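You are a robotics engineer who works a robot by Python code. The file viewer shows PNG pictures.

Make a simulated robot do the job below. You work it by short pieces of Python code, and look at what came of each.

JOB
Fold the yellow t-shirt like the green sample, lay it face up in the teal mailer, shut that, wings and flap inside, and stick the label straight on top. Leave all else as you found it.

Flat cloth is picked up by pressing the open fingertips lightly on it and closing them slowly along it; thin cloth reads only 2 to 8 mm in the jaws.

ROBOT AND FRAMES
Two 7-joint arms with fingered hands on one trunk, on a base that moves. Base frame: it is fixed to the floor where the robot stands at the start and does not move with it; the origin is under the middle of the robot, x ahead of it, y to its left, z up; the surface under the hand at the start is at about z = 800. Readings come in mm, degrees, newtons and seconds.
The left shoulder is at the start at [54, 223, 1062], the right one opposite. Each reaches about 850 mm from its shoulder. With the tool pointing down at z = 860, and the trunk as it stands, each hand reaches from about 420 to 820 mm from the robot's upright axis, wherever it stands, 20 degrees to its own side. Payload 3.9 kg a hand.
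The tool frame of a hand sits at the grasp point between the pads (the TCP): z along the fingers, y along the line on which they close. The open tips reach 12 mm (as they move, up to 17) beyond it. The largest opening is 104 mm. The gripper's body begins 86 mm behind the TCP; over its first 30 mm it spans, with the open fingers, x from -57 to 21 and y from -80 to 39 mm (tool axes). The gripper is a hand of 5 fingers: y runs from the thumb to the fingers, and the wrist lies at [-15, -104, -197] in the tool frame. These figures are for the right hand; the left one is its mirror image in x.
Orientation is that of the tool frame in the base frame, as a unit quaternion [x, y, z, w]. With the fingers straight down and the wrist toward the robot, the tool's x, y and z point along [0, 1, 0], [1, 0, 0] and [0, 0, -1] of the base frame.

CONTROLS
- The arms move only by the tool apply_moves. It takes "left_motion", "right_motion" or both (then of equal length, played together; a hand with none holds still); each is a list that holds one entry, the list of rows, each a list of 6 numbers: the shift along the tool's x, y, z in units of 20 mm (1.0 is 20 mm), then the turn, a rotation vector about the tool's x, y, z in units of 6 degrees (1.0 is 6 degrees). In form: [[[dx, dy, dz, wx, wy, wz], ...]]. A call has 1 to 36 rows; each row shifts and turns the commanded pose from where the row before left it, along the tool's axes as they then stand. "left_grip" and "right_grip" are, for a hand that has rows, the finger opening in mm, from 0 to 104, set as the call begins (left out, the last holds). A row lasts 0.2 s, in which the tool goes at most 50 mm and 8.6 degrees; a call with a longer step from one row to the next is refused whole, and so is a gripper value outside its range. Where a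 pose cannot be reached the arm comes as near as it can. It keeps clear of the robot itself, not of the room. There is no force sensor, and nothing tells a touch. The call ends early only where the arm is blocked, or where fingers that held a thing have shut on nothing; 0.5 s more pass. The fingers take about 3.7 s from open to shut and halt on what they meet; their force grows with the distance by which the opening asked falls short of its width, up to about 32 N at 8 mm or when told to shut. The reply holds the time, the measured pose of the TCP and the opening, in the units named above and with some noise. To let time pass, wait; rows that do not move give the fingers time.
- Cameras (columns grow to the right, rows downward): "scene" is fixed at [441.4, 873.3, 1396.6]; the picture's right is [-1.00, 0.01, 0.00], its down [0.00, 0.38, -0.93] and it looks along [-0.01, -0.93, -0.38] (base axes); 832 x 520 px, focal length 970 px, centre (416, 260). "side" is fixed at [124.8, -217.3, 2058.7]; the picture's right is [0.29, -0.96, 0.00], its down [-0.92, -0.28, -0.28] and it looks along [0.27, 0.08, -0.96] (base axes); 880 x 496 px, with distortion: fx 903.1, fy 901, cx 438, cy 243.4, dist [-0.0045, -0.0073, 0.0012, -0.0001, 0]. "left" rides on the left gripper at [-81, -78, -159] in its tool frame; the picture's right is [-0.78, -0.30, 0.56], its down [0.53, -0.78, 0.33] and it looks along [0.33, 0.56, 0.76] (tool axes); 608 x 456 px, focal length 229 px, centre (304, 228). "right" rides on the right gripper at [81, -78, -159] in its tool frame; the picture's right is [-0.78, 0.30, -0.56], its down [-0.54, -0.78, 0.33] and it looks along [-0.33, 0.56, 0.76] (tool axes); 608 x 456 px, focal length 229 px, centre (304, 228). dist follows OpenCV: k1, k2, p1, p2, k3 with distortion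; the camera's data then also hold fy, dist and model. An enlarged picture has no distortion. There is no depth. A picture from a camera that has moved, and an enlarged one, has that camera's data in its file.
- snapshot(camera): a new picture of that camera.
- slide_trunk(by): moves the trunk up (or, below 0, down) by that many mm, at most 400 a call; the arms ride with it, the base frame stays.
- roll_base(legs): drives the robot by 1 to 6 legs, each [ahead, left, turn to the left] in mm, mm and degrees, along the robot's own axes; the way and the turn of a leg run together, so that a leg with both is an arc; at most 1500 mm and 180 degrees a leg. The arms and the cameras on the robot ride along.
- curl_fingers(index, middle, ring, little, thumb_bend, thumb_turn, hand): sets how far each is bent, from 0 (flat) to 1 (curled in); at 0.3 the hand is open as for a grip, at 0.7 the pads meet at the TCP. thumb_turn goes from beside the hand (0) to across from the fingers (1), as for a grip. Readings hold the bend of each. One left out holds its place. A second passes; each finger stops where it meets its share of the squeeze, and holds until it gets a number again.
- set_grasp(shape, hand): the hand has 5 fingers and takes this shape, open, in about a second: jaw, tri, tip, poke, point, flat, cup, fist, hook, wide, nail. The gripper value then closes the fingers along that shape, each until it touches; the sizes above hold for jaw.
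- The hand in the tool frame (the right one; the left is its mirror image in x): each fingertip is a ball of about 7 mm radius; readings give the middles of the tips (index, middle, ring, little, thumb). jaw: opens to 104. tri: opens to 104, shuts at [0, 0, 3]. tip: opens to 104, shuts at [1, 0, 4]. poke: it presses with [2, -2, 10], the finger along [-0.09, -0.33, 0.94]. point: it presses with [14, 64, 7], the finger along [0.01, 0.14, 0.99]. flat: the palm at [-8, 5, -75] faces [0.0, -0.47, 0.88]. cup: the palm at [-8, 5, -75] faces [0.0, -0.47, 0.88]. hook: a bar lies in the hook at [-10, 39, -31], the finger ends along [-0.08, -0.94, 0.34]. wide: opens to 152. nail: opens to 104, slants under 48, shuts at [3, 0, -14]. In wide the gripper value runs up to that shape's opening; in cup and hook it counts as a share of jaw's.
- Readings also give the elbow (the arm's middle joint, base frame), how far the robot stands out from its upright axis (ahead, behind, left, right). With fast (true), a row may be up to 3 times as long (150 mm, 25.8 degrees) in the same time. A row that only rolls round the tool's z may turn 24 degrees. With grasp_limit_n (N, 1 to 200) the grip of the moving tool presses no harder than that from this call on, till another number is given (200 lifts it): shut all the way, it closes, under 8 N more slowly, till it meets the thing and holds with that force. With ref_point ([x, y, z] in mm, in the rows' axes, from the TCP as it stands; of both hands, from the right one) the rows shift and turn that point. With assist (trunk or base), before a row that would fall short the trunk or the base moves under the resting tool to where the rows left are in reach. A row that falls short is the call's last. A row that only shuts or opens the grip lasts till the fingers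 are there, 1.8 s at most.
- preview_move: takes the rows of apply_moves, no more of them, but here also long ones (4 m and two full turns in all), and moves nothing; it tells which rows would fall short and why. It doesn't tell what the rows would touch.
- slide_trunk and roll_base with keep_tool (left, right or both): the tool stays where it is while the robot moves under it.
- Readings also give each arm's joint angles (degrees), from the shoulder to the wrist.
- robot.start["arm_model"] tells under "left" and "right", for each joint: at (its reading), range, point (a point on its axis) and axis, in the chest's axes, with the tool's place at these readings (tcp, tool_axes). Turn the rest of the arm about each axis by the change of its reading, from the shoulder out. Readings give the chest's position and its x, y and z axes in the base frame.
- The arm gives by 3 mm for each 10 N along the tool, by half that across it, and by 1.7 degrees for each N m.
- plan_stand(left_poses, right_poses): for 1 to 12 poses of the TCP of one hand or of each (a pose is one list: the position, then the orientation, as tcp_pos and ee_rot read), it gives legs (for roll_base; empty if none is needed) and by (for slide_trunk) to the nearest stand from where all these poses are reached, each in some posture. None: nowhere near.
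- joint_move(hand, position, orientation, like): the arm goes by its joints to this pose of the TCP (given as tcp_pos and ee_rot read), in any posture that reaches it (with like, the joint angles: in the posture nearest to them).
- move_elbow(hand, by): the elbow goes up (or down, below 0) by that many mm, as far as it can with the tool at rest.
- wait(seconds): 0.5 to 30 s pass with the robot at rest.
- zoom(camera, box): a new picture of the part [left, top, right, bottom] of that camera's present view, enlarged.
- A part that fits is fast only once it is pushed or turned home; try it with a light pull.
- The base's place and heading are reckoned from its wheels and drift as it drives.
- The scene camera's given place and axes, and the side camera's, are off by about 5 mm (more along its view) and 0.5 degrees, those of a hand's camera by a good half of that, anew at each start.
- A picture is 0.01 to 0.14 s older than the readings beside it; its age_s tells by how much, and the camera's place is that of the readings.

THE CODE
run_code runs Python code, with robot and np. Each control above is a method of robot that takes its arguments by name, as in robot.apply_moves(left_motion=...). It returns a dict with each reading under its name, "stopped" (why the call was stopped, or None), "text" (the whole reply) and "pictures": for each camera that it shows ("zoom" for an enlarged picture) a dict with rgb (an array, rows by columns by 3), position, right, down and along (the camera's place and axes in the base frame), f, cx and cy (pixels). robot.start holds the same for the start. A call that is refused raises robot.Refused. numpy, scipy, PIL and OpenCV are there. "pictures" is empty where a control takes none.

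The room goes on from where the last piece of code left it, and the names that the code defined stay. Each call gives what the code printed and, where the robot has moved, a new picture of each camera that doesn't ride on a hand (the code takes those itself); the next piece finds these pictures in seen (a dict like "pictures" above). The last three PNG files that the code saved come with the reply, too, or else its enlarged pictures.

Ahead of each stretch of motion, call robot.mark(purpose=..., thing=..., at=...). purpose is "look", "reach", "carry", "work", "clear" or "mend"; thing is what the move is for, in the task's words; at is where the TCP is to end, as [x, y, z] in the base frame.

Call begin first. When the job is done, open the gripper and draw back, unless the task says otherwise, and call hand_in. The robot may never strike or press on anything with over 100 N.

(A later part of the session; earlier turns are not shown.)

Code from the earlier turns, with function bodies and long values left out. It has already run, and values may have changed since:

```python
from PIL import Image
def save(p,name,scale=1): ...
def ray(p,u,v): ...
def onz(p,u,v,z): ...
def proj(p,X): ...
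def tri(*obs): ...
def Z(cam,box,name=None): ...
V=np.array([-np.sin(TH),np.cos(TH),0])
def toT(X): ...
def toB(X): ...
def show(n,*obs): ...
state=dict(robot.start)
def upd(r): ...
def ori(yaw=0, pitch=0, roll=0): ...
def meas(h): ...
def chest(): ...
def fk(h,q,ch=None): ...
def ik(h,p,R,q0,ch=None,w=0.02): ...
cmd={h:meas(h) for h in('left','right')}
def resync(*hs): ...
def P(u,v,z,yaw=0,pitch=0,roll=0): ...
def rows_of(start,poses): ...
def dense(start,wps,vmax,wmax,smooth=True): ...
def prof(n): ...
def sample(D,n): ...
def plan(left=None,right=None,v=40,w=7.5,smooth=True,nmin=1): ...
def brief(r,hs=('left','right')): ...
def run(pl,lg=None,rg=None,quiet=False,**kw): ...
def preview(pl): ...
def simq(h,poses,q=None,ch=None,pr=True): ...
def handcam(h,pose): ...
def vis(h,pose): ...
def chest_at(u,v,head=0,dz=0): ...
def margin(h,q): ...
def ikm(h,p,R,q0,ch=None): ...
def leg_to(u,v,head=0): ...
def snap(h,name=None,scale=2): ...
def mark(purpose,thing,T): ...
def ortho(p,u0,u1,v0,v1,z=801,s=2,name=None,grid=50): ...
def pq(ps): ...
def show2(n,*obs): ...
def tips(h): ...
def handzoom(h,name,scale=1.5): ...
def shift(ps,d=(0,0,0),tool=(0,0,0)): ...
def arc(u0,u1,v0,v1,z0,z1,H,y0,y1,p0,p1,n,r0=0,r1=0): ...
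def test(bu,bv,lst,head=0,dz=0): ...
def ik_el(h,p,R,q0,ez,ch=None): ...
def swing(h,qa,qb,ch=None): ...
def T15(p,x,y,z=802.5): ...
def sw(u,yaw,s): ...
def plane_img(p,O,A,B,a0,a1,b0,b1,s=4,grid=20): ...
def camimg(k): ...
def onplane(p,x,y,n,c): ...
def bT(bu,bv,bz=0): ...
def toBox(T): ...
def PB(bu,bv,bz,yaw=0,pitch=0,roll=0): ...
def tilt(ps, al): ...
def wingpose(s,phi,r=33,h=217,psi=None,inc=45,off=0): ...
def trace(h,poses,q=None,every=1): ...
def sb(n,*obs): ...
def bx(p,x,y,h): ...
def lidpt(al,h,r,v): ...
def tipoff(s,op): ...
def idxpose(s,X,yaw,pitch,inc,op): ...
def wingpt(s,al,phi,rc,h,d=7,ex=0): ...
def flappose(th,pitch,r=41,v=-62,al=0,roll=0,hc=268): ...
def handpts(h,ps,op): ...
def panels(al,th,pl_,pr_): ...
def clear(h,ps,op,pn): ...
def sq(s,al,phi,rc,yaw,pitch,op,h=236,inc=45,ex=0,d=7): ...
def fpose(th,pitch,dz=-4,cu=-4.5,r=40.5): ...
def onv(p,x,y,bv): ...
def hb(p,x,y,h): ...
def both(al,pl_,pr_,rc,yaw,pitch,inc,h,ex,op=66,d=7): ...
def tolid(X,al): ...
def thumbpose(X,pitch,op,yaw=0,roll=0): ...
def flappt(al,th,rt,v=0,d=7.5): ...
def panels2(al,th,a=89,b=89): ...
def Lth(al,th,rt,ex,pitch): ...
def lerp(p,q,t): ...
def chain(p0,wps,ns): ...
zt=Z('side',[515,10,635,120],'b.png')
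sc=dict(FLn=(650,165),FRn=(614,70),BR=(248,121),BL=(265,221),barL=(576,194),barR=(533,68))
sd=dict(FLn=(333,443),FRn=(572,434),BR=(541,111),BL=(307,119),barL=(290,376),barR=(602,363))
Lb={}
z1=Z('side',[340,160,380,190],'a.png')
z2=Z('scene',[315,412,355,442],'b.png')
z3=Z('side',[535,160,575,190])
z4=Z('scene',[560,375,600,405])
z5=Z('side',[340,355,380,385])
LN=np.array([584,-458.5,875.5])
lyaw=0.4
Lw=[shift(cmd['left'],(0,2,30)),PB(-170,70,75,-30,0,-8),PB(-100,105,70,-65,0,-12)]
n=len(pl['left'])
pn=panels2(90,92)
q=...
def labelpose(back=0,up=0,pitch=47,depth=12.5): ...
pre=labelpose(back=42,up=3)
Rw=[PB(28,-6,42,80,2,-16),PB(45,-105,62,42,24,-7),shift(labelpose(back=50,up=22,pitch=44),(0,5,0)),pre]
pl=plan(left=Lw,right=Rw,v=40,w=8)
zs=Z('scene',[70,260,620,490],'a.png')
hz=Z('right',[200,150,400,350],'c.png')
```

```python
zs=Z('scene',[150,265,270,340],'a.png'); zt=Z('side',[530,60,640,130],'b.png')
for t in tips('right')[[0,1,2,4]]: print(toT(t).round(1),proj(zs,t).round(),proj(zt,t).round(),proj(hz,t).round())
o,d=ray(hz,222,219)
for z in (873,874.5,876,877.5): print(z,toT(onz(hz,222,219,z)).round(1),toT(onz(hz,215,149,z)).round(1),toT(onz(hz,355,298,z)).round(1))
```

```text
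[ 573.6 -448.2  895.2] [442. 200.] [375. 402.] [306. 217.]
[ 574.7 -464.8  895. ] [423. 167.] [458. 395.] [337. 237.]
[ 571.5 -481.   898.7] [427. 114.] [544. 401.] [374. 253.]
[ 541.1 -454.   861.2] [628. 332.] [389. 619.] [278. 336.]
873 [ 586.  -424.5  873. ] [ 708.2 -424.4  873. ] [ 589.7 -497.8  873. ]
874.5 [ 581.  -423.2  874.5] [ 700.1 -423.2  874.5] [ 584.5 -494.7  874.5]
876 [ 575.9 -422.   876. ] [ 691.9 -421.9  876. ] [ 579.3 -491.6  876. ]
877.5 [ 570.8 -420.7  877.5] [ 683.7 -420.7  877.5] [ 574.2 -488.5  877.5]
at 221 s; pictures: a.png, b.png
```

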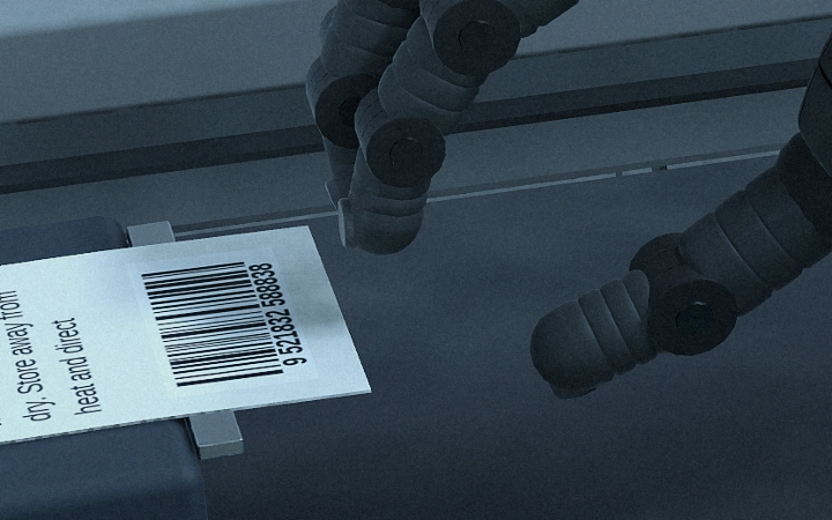

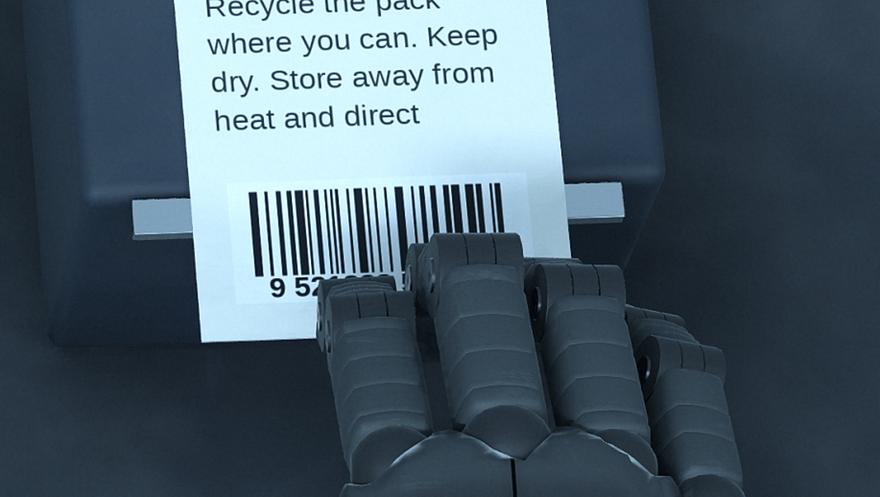

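```python
X,e=tri((zs,371+59,391-15),(hz,222-5.5,219+2.5)); print(toT(X).round(1),e)
for z in (X[2],875.5): print(toT(onz(zs,430,376,z)).round(1),toT(onz(zs,367,211,z)).round(1))
for v in (-420,-422,-424): print(v,onplane(zs,430,376,V,v).round(1),onplane(zs,367,211,V,v-76.2).round(1))
```

```text
[ 581.  -422.1  872.6] [0.1, 0.1]
[ 581.  -422.4  872.6] [ 582.3 -498.9  872.6]
[ 581.6 -416.2  875.5] [ 582.9 -492.3  875.5]
-420 [ 581.2 -420.   873.7] [ 582.6 -496.2  873.8]
-422 [ 581.  -422.   872.8] [ 582.4 -498.2  872.9]
-424 [ 580.8 -424.   871.8] [ 582.2 -500.2  872. ]
at 221 s; pictures: none, as the robot has not moved
```

```python
LN=np.array([581.7,-460.2,873.0]); lyaw=0.7
g=labelpose(depth=14,up=0.5)
mark('reach','label',toT(g[0]))
r=run(plan(right=[labelpose(back=20,up=0.5,depth=14),g],v=16,w=5),rg=24)
r=run({'right':[cmd['right']]*2},rg=0,grasp_limit_n=10)
print([toT(t).round(1) for t in tips('right')],state['right_bend'])
zs=Z('scene',[80,260,240,360],'a.png'); zt=Z('side',[515,10,645,130],'b.png')
hz=Z('right',[200,150,400,350],'c.png')
```

```text
t 222.1 stopped: None
  right T [ 596.5 -455.2  876.6] err [0.8 1.9 0.6] 0.3deg open 21.2 q [ 43.  16. -41.  61. -43. -23.  80.] elbow [  98. -585.  962.]
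t 223.9 stopped: None
  right T [ 596.5 -455.5  879.9] err [0.8 1.5 3.9] 0.5deg open 4.0 q [ 43.  16. -40.  61. -44. -23.  80.] elbow [  98. -585.  962.]
[array([ 605.3, -450.1,  883.2]), array([ 605.6, -465.9,  883.6]), array([ 601.3, -482.4,  883. ]), array([ 592.2, -497.5,  891.9]), array([ 591.8, -455.6,  873.3])] [0.69, 0.69, 0.7, 0.71, 0.68, 1.0]
at 224 s; pictures: scene, side, a.png, b.png, c.png
```

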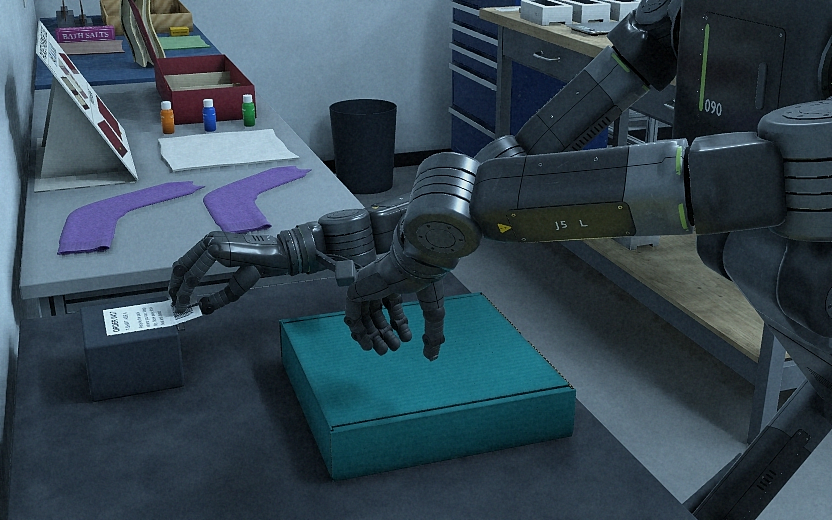

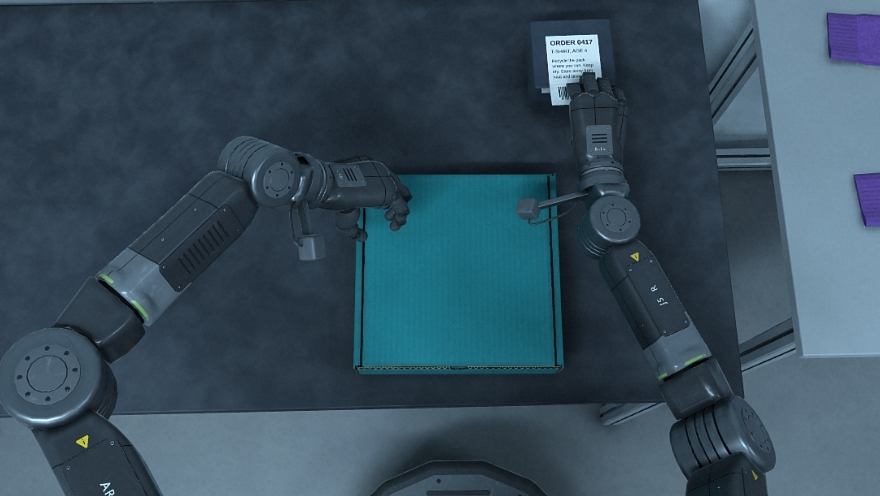

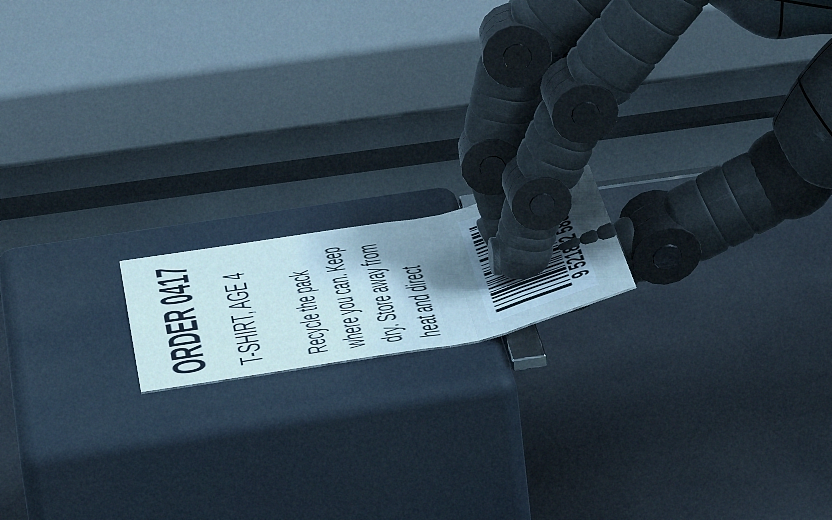

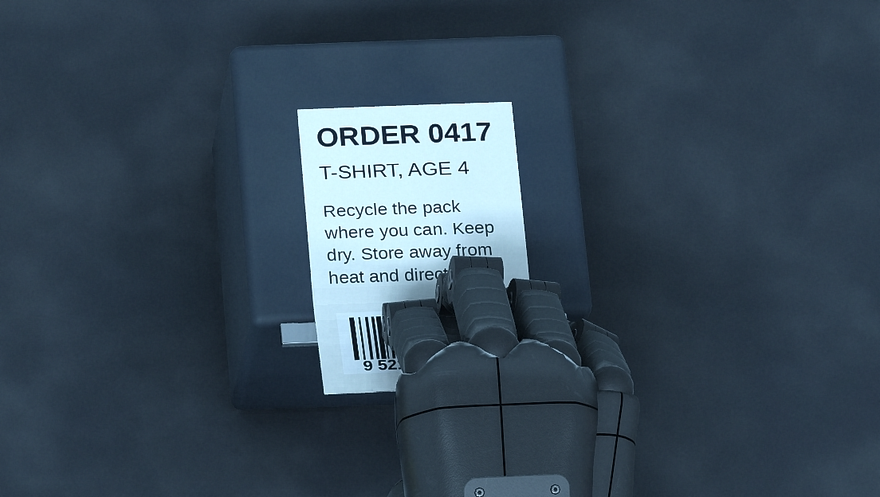

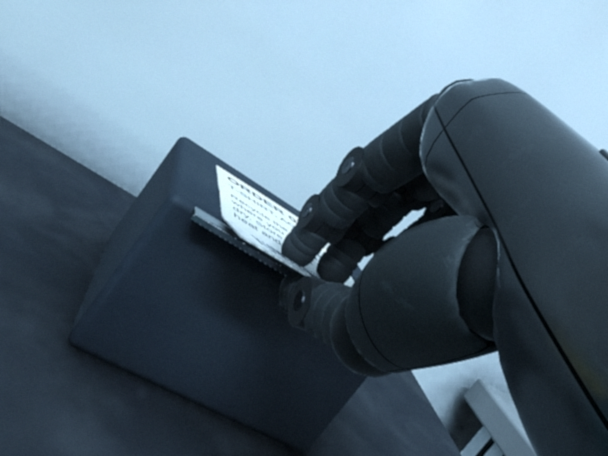

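```python
g=cmd['right']
mark('carry','label',toT(shift(g,(20,0,75))[0]))
r=run(plan(right=[shift(g,(3,0,14)),shift(g,(10,0,38))],v=8,w=5))
print([toT(t).round(1) for t in tips('right')],state['right_bend'])
zs=Z('scene',[80,240,240,350],'a.png'); zt=Z('side',[515,10,645,130],'b.png')
hz=Z('right',[200,150,400,350],'c.png')
```

```text
t 225.4 stopped: None
  right T [ 606.5 -455.3  914.6] err [0.9 1.7 0.6] 0.3deg open 0.2 q [ 47.  18. -45.  64. -32. -27.  75.] elbow [ 113. -598.  982.]
[array([ 613.1, -450.3,  916.4]), array([ 612.5, -466.7,  916.3]), array([ 608.2, -482.7,  917.3]), array([ 601.6, -497.9,  926.5]), array([ 604.7, -455.4,  909.3])] [0.7, 0.7, 0.71, 0.71, 0.71, 1.0]
at 225 s; pictures: scene, side, a.png, b.png, c.png
```

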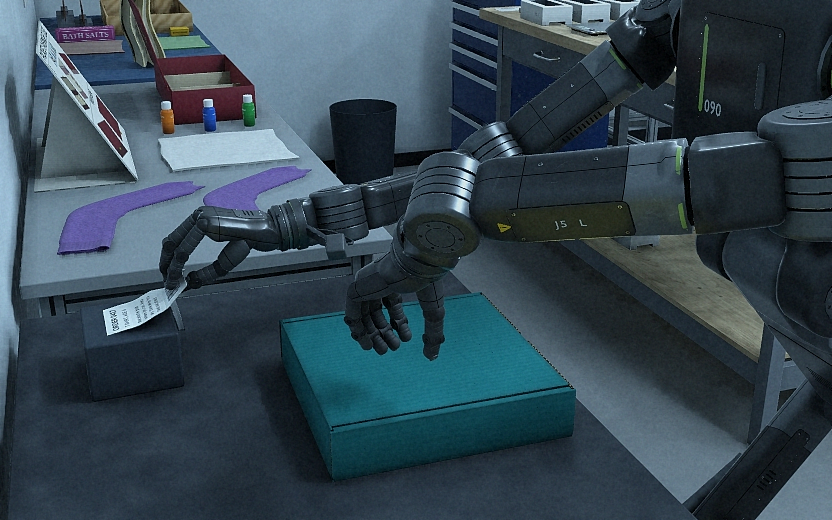

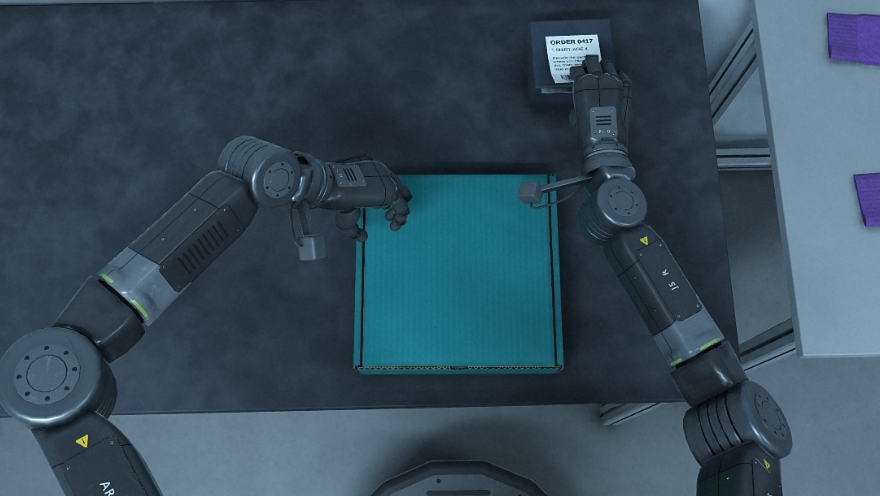

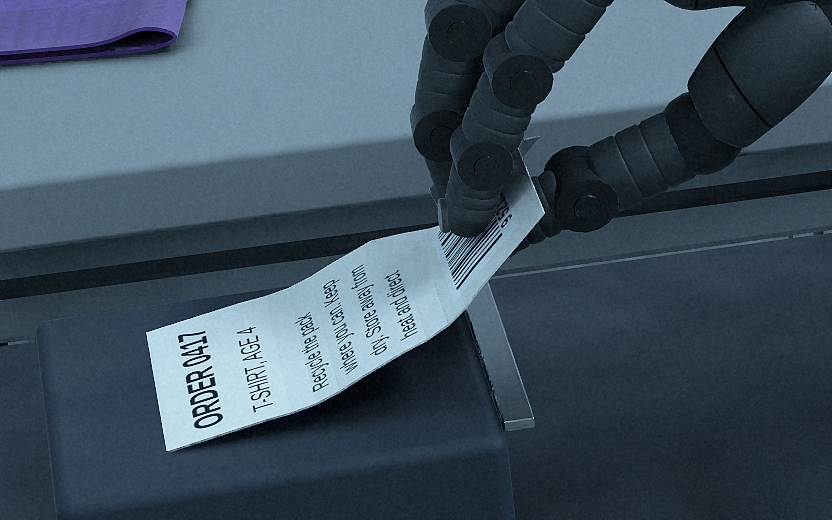

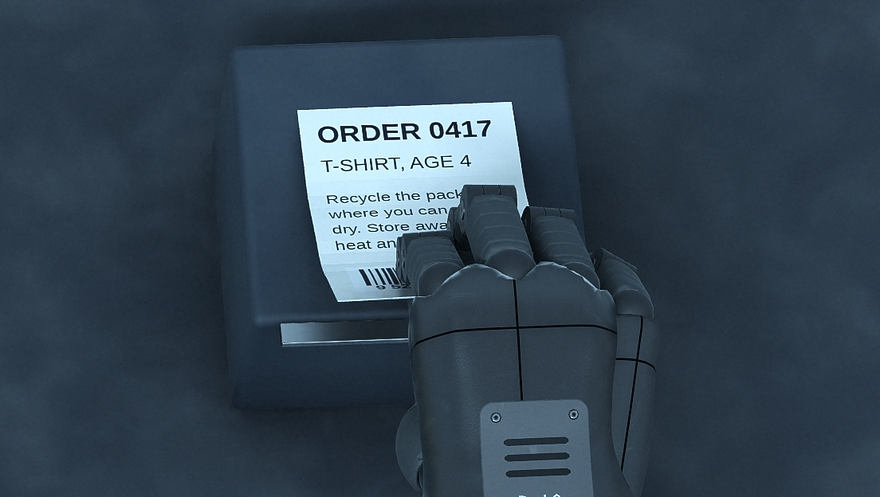

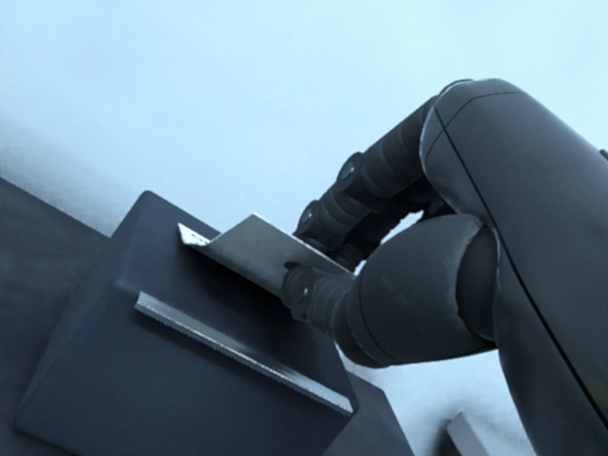

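```python
hov=PB(-143,-1,104,0.3,47,0)
wp=[shift(g,(20,0,72)),shift(g,(12,6,104)),PB(-20,-90,122,1.5,47,0),hov]
pl=plan(right=wp,v=30,w=6); print(len(pl['right'])); preview(pl)
mark('carry','label',bT(-172,0,16))
r=run(pl)
zs=Z('scene',[330,200,530,400],'a.png'); zt=Z('side',[400,200,520,330],'b.png')
l=snap('left'); r_=snap('right')
Image.fromarray(np.hstack([l['rgb'],r_['rgb']])).resize((1824,684)).save('c.png')
```

```text
15
every row is in reach
right fingertips at the last pose, as now bent (base frame): [[421.0, -152.0, 967.0], [425.0, -167.0, 968.0], [425.0, -184.0, 968.0], [422.0, -201.0, 977.0], [414.0, -159.0, 960.0]]
t 228.9 stopped: None
  right T [ 345.3 -279.7  965.4] err [0.1 2.1 0.4] 0.2deg open 0.2 q [ 30.  12. -63. 116. -44. -80.  63.] elbow [  41. -557.  912.]
at 229 s; pictures: scene, side, a.png, b.png, c.png
```

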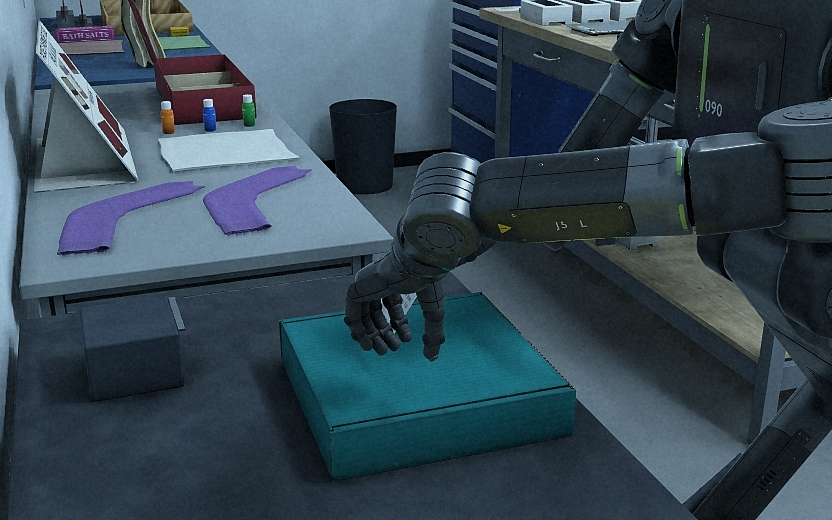

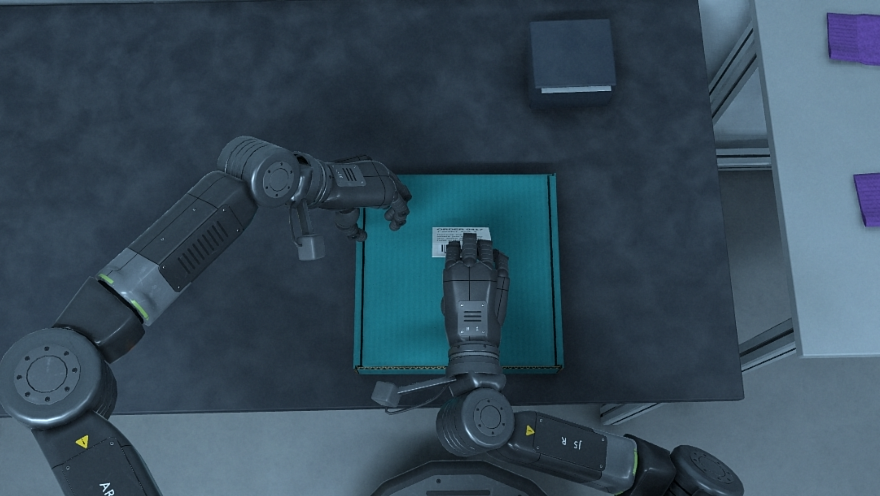

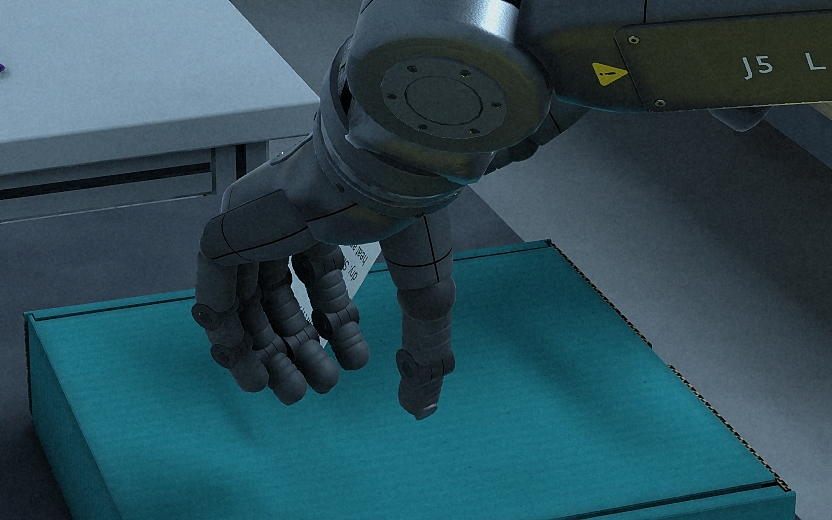

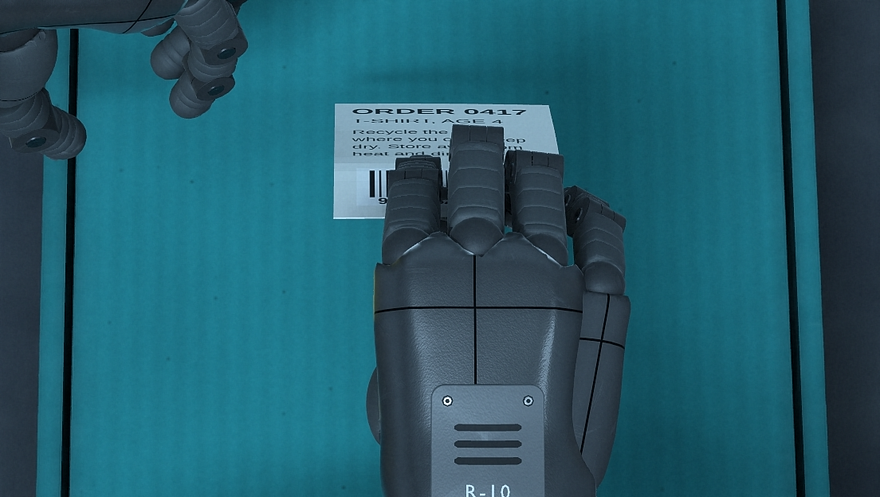

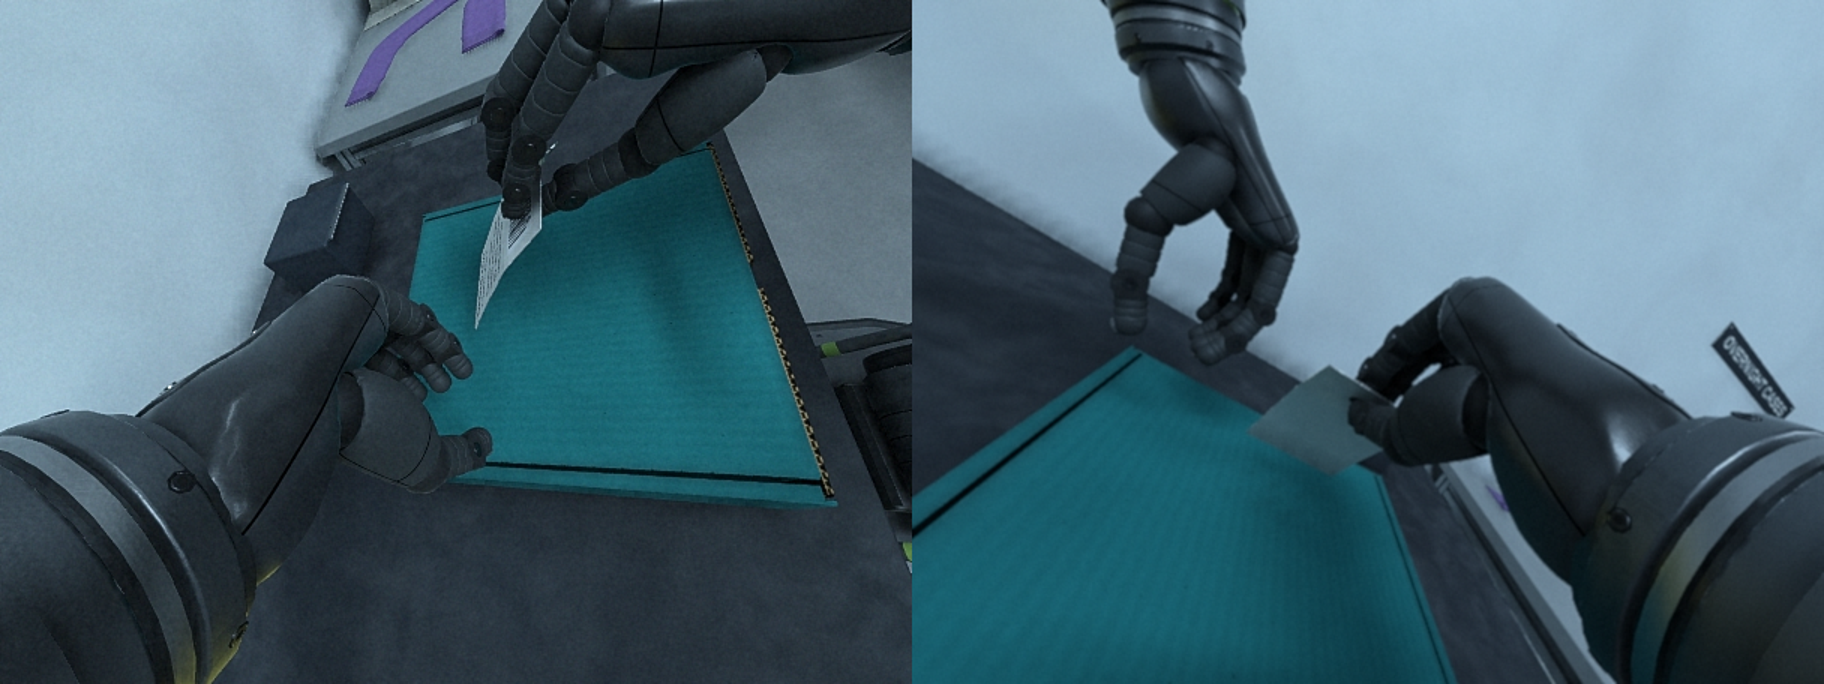

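```python
zt=Z('side',[420,215,510,270],'a.png')
hl=Z('left',[290,110,410,230]); hr=Z('right',[205,225,325,325])
Image.fromarray(np.hstack([hl['rgb'],hr['rgb']])).resize((1824,684)).save('c.png')
zb=Z('side',[335,160,585,385])
im=ortho(zb,210,515,-435,-125,862,s=3,name='b.png',grid=50)
```

```text
at 229 s; pictures: a.png, c.png, b.png
```

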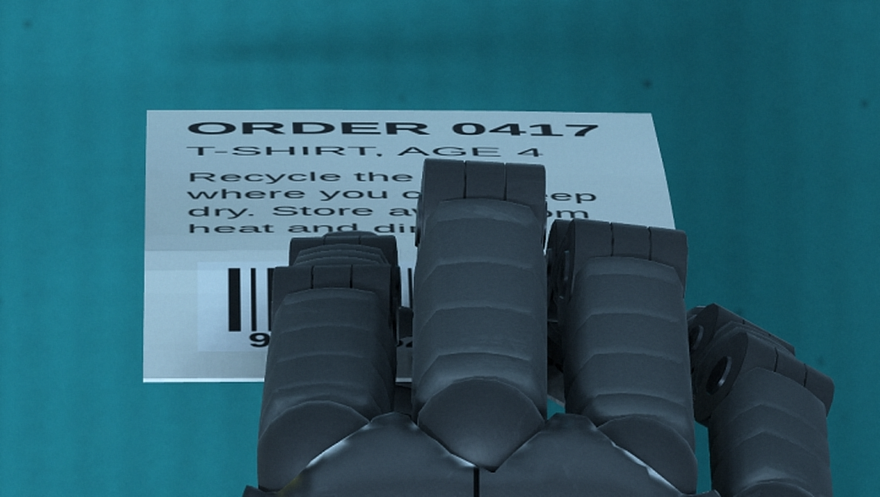

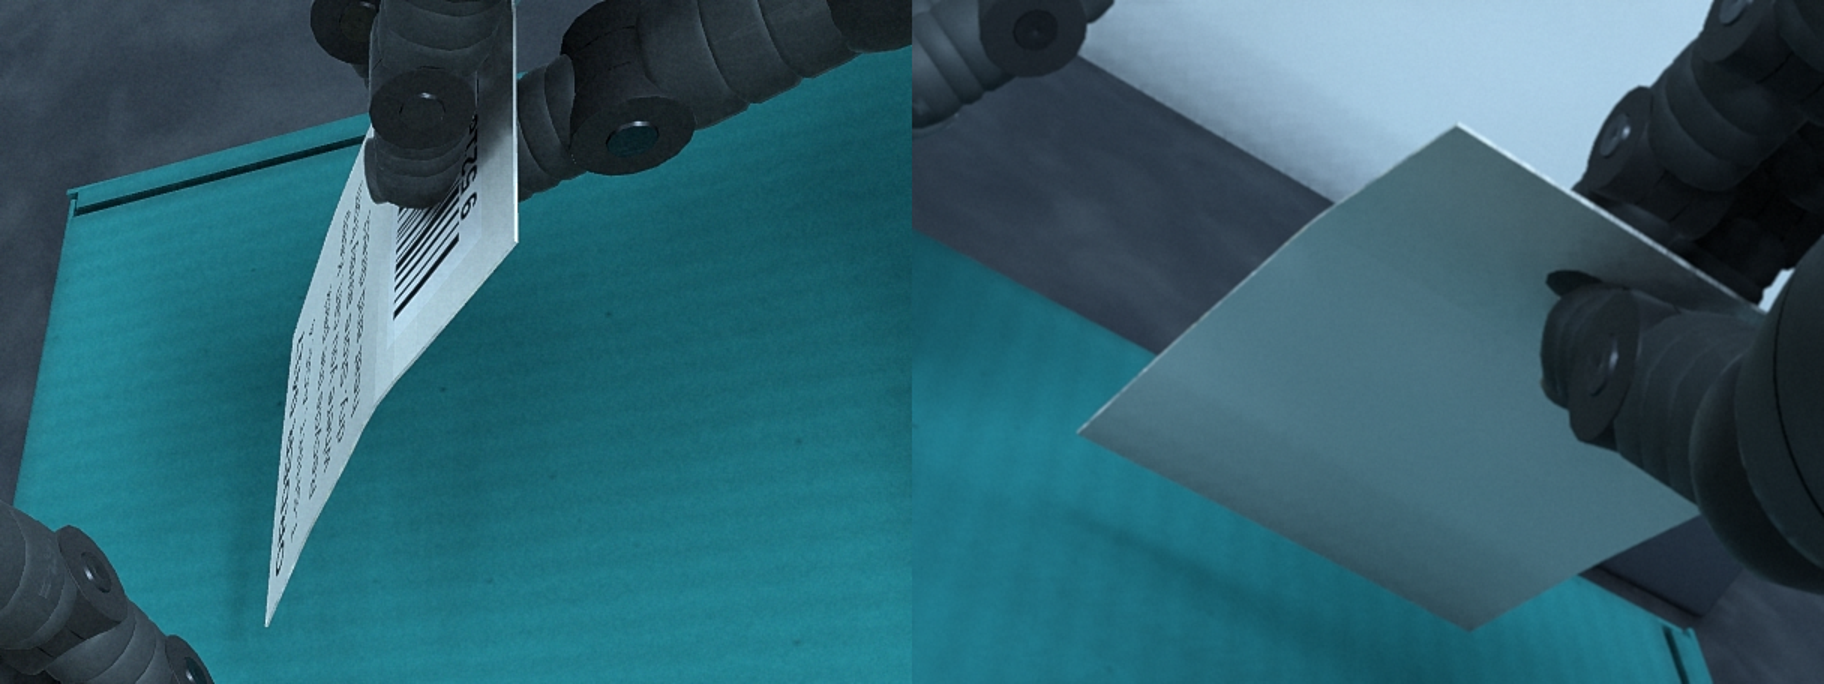

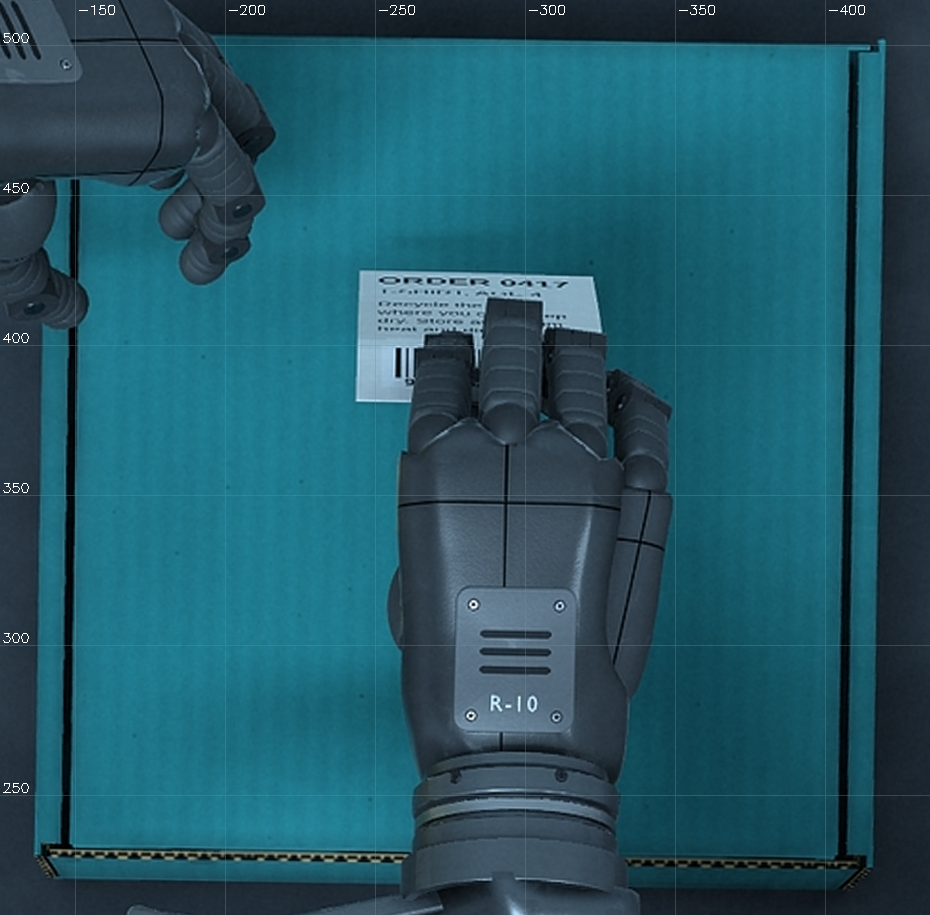

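```python
def h15(p,x,y,off=0): return (p,(x-off)/1.5,y/1.5)
pts={'farL':(h15(hl,266,627),h15(hr,1078,432,912),(zt,147,110)),'farR':(h15(hl,294,335),h15(hr,1471,631,912),(zt,650,113)),'nearL':(h15(hl,517,243),h15(hr,1458,124,912),(zt,143,381)),'j1L':(h15(hl,379,403),h15(hr,1318,218,912),(zt,145,250))}
for k_,o in pts.items():
    X,e=tri(*o[:2]); X2,e2=tri(o[1],o[2]); print(k_,toBox(toT(X)).round(1),e,'| side on z',toBox(toT(onz(*o[2],X[2]))).round(1))
X,e=tri(h15(hl,69,191),h15(hr,1690,630,912)); print('BR',toBox(toT(X)).round(1),e)
for nm,(x,y) in dict(BR=(885,41),FR=(874,866),FL=(35,853)).items(): print(nm,toBox([515-y/3,-125-x/3,862]).round(1))
```

```text
farL [-86.1  33.9  25.5] [0.9, 0.9] | side on z [-72.4  38.4  25.5]
farR [-87.  -41.1  26. ] [0.8, 0.8] | side on z [-71.9 -37.3  26. ]
nearL [-152.6   33.8  115.7] [0.6, 0.6] | side on z [-139.7   37.4  115.7]
j1L [-127.2   33.9   89.4] [0.9, 0.9] | side on z [-113.1   37.7   89.4]
BR [  -2.2 -133.9    3.6] [0.6, 0.6]
BR [  17.6 -133.9    1. ]
FR [-257.4 -139.3    1. ]
FL [-262.3  140.3    1. ]
at 229 s; pictures: none, as the robot has not moved
```

```python
def lay(be,rr=76): 
    b=np.radians(be); return PB(-78.5-rr*np.cos(b)-16.8,3,1.5+rr*np.sin(b)+15.7,0.8,47,0)
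wp=[shift(lay(57),(0.5,0,8)),lay(57,75.5),lay(50,75.3),lay(43,75.3),lay(36,75.3),lay(30,75.3)]
pl=plan(right=wp,v=9,w=4); print(len(pl['right']))
mark('work','label',toT(lay(5)[0]))
r=run(pl)
zt=Z('side',[410,205,520,300],'a.png')
l=snap('left','b.png',1.5)
hl=Z('left',[280,140,440,260],'c.png')
```

```text
9
t 231.1 stopped: None
  right T [ 328.4 -275.9  916.7] err [0.5 1.4 0.9] 0.2deg open 0.0 q [ 26.  13. -67. 112. -50. -77.  70.] elbow [  17. -564.  901.]
at 231 s; pictures: scene, side, a.png, b.png, c.png
```

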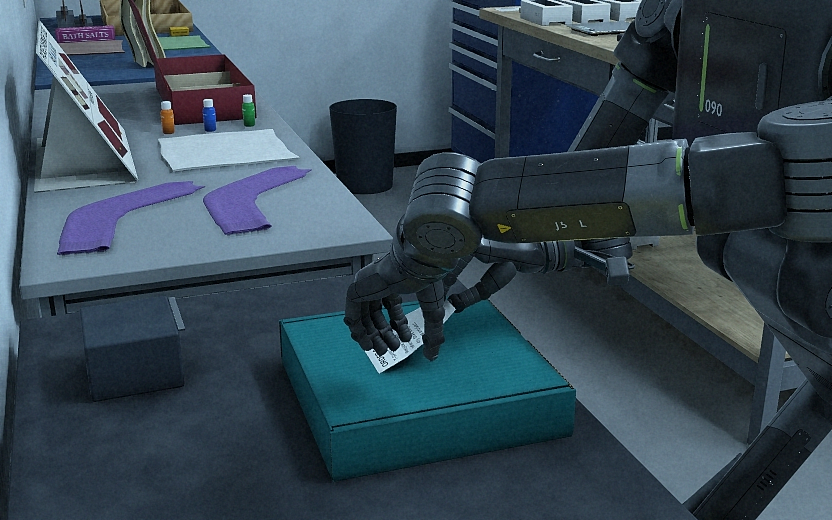

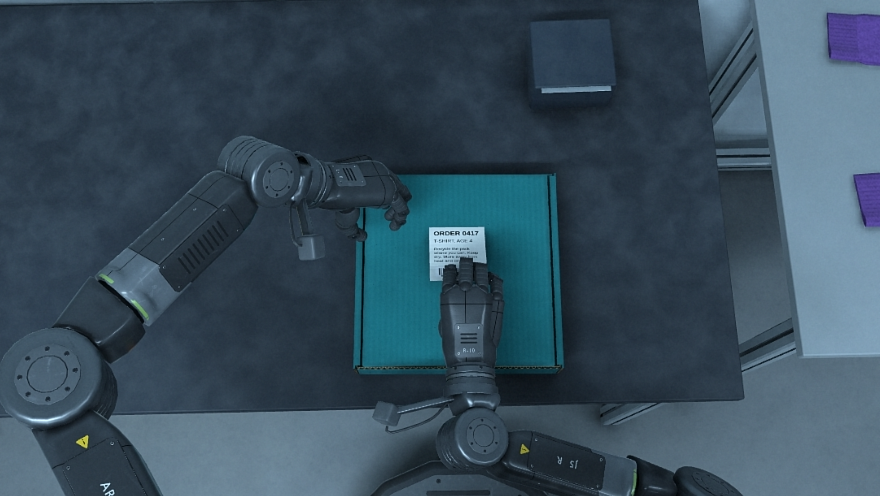

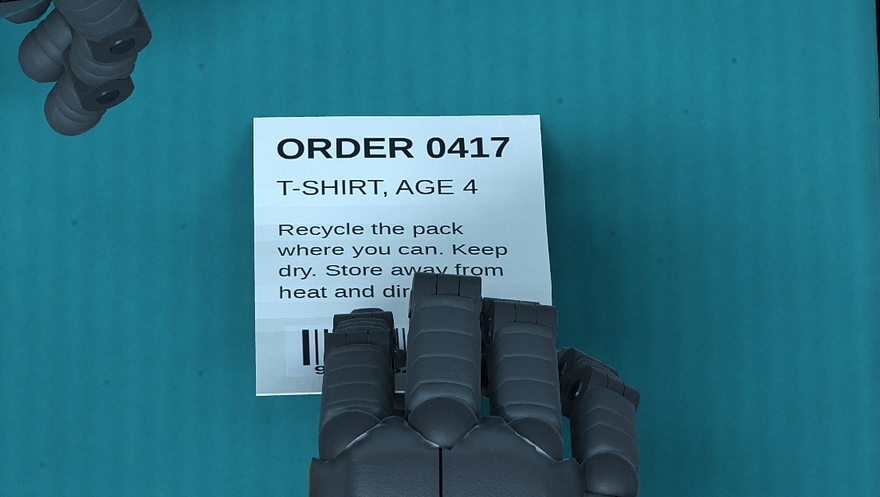

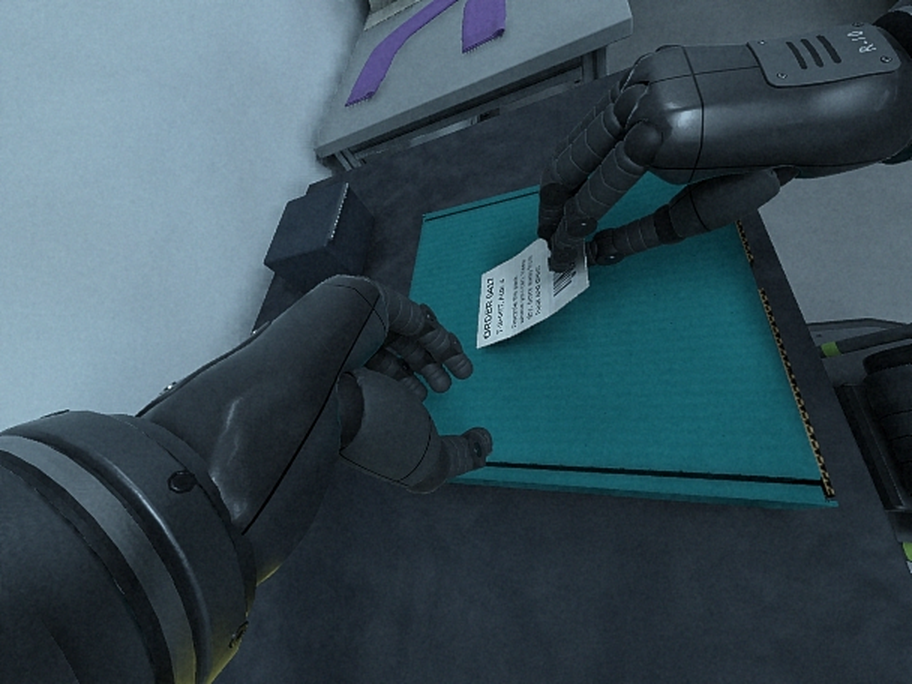

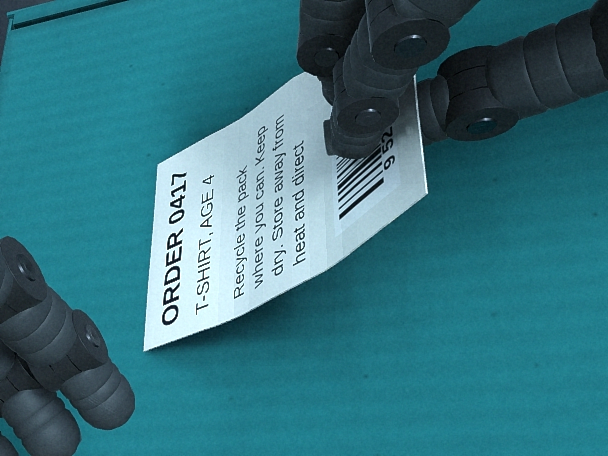

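```python
A=bx(zt,253.5,117,1.5); B=bx(zt,540,115,1.5); print(A.round(1),B.round(1),np.degrees(np.arctan2(B[0]-A[0],A[1]-B[1])).round(2))
A=bx(hl,144,351,1.5); B=bx(hl,157,164,1.5); print(A.round(1),B.round(1))
# left hand: thumb and index across the label's width
for yaw,roll in ((-80,-6),(-85,-4)):
    Lp=PB(-104,4,11,yaw,0,roll)
    print([(n,p.round()) for n,p,r0 in handpts('left',Lp,30)[::10]][:5], [(n,p.round()) for n,p,r0 in handpts('left',Lp,30)[-3:]])
    trace('left',[Lp])
    hR=handpts('right',lay(5),0); hL=handpts('left',Lp,30)
    print('hand gap',min((np.linalg.norm(a[1]-b[1])-a[2]-b[2],a[0],b[0]) for a in hR for b in hL))
```

```text
[-65.2  43.2   1.5] [-63.5 -33.    1.5] 1.26
[-79.6  39.1   1.5] [-78.6 -36.6   1.5]
[('i', array([-106.,  -19.,    8.])), ('m', array([-90., -16.,   6.])), ('r', array([-73., -13.,   8.])), ('l', array([-57., -10.,  21.])), ('t', array([-108.,   27.,    9.]))] [('cam', array([-181.,   70.,  178.])), ('wr', array([-87., 113., 205.])), ('palm', array([-80.,  18., 119.]))]
  l 0 [-104.    4.   11.] [  84.   21. -100.   68.  119.  -50.  -46.] e0 wrist [-87. 113. 206.] elb [-302.  313.  283.]
hand gap (np.float64(43.08158746766483), 'm', 'i2')
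[('i', array([-108.,  -18.,    8.])), ('m', array([-91., -17.,   6.])), ('r', array([-74., -15.,   9.])), ('l', array([-58., -14.,  23.])), ('t', array([-106.,   27.,    9.]))] [('cam', array([-180.,   76.,  175.])), ('wr', array([-84., 110., 206.])), ('palm', array([-82.,  16., 120.]))]
  l 0 [-104.    4.   11.] [ 83.  20. -99.  67. 120. -52. -52.] e0 wrist [-84. 111. 207.] elb [-301.  309.  281.]
hand gap (np.float64(38.59417337069404), 'm', 'i2')
at 231 s; pictures: none, as the robot has not moved
```

```python
def Lpress(u,z): return PB(u,2,z,-84,2.5,-4)
Lw=[PB(-102,45,52,-78,2,-7),Lpress(-103,30),Lpress(-103,15)]
pl=plan(left=Lw,v=22,w=6); n=len(pl['left'])
m=n-2
Rl=[lay(30-25*t,75.3) for t in np.minimum(1,(np.arange(n)+1)/m)]
pl['right']=Rl
pl['left']+=[Lpress(-103,11.5),Lpress(-103,9)]; pl['right']+=[Rl[-1]]*2
print(n)
mark('work','label',toT(Lpress(-103,9)[0]))
r=run(pl)
print([toBox(toT(t)).round(1) for t in tips('left')]); print([toBox(toT(t)).round(1) for t in tips('right')])
zs=Z('scene',[340,280,520,410],'a.png')
l=snap('left','b.png',1.5)
hl=Z('left',[260,190,440,325],'c.png')
```

```text
7
t 233.1 stopped: None
  left T [ 386.6 -278.5  874.4] err [1.2 1.7 4.4] 0.2deg open 29.9 q [ 82.  22. -97.  68. 120. -51. -53.] elbow [ 194.   40. 1137.]
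  right T [ 317.8 -276.1  885.8] err [-0.3  0.9  1. ] 0.2deg open 0.0 q [ 23.  14. -68. 109. -54. -75.  74.] elbow [   2. -568.  894.]
[array([-105.2,  -19.1,   10.3]), array([-88.1, -17.1,  10. ]), array([-71.8, -16.2,  10.9]), array([-55.3, -16. ,  23.9]), array([-105.3,   25.4,    9.3])]
[array([-164.3,    9.9,   26.4]), array([-164.7,   -6.1,   26.5]), array([-168.1,  -23.7,   28.3]), array([-176.6,  -38.1,   35.4]), array([-173.4,    4.1,   19. ])]
at 233 s; pictures: scene, side, a.png, b.png, c.png
```

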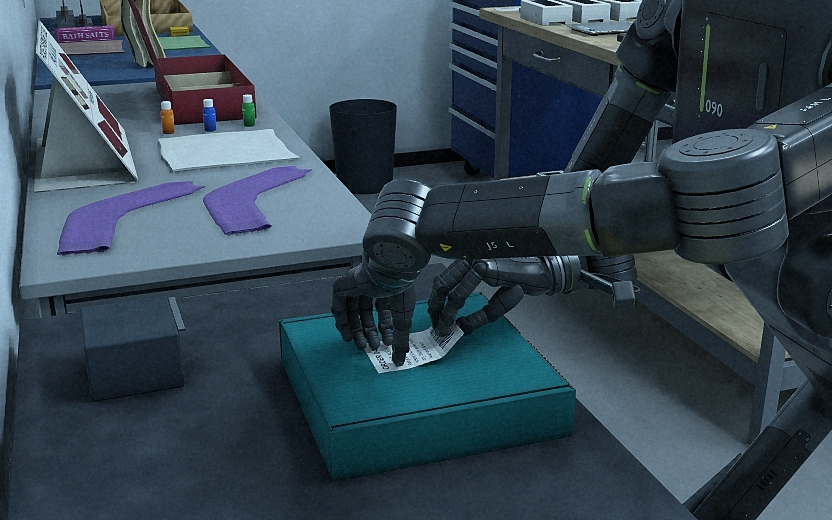

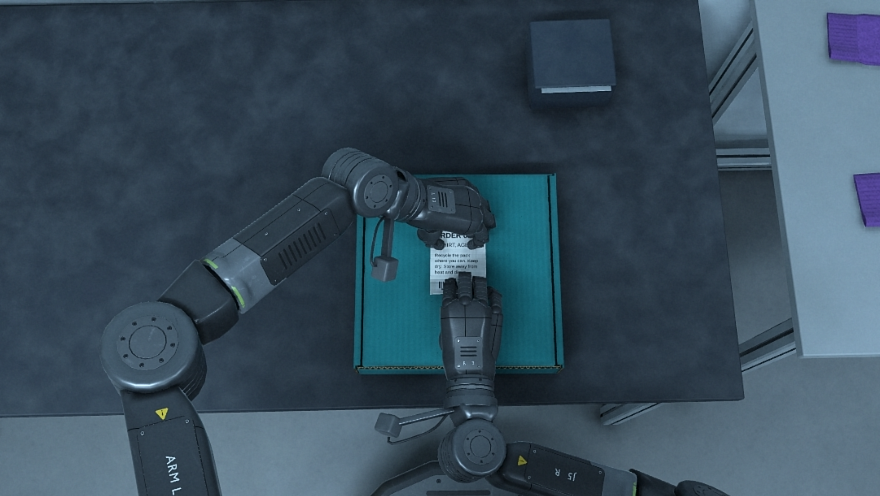

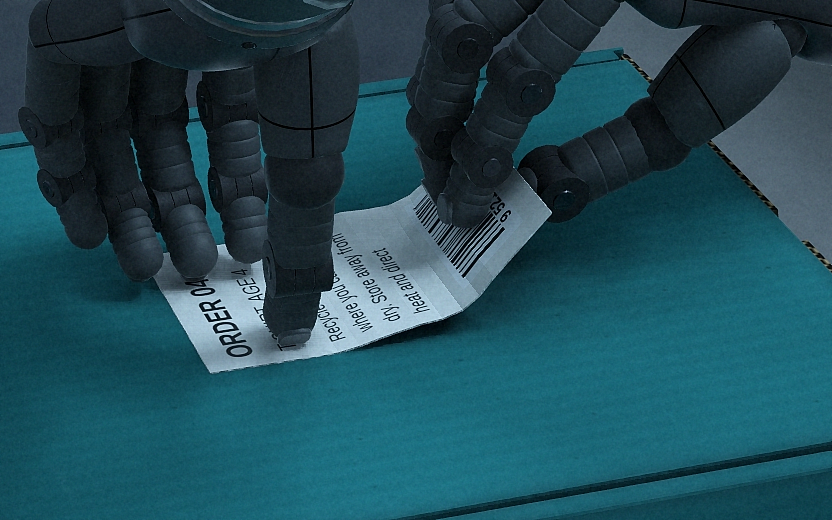

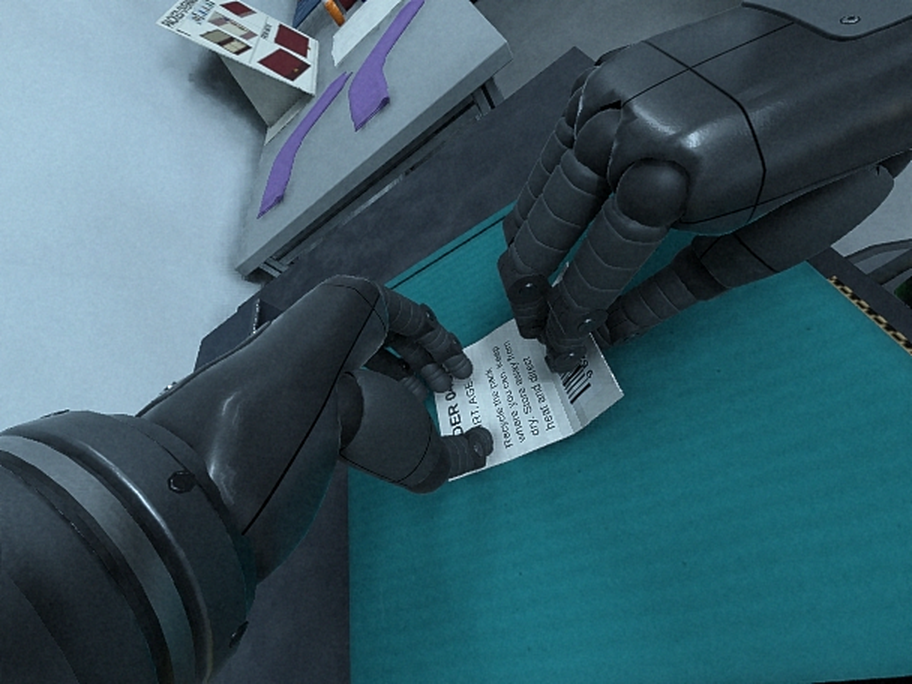

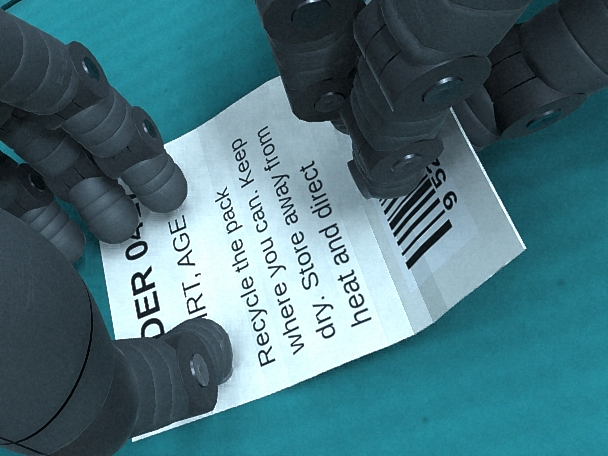

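```python
c=cmd['right']
mark('clear','label',bT(-300,-120,120))
rows=[shift(c,(-0.3,0,0.7)),shift(c,(-1,0,2)),shift(c,(-3,0,3.5))]
r=run({'right':rows},rg=18,quiet=True)
wp=[shift(c,(-20,0,8)),shift(c,(-42,0,20)),PB(-240,-60,80,0,38,4),PB(-245,-190,130,0,20,10)]
pl=plan(right=wp,v=34,w=6); print(len(pl['right']))
r=run(pl,rg=40)
zs=Z('scene',[340,280,520,410],'a.png')
hl=Z('left',[260,190,440,325],'c.png')
```

```text
10
t 237.4 stopped: None
  right T [ 238.7 -370.9  957.3] err [  1.7  96.5 -33.7] 13.5deg open 39.2 q [ 19.  29. -57. 144. -28. -89.  60.] elbow [ -24. -653.  916.]
at 237 s; pictures: scene, side, a.png, c.png
```

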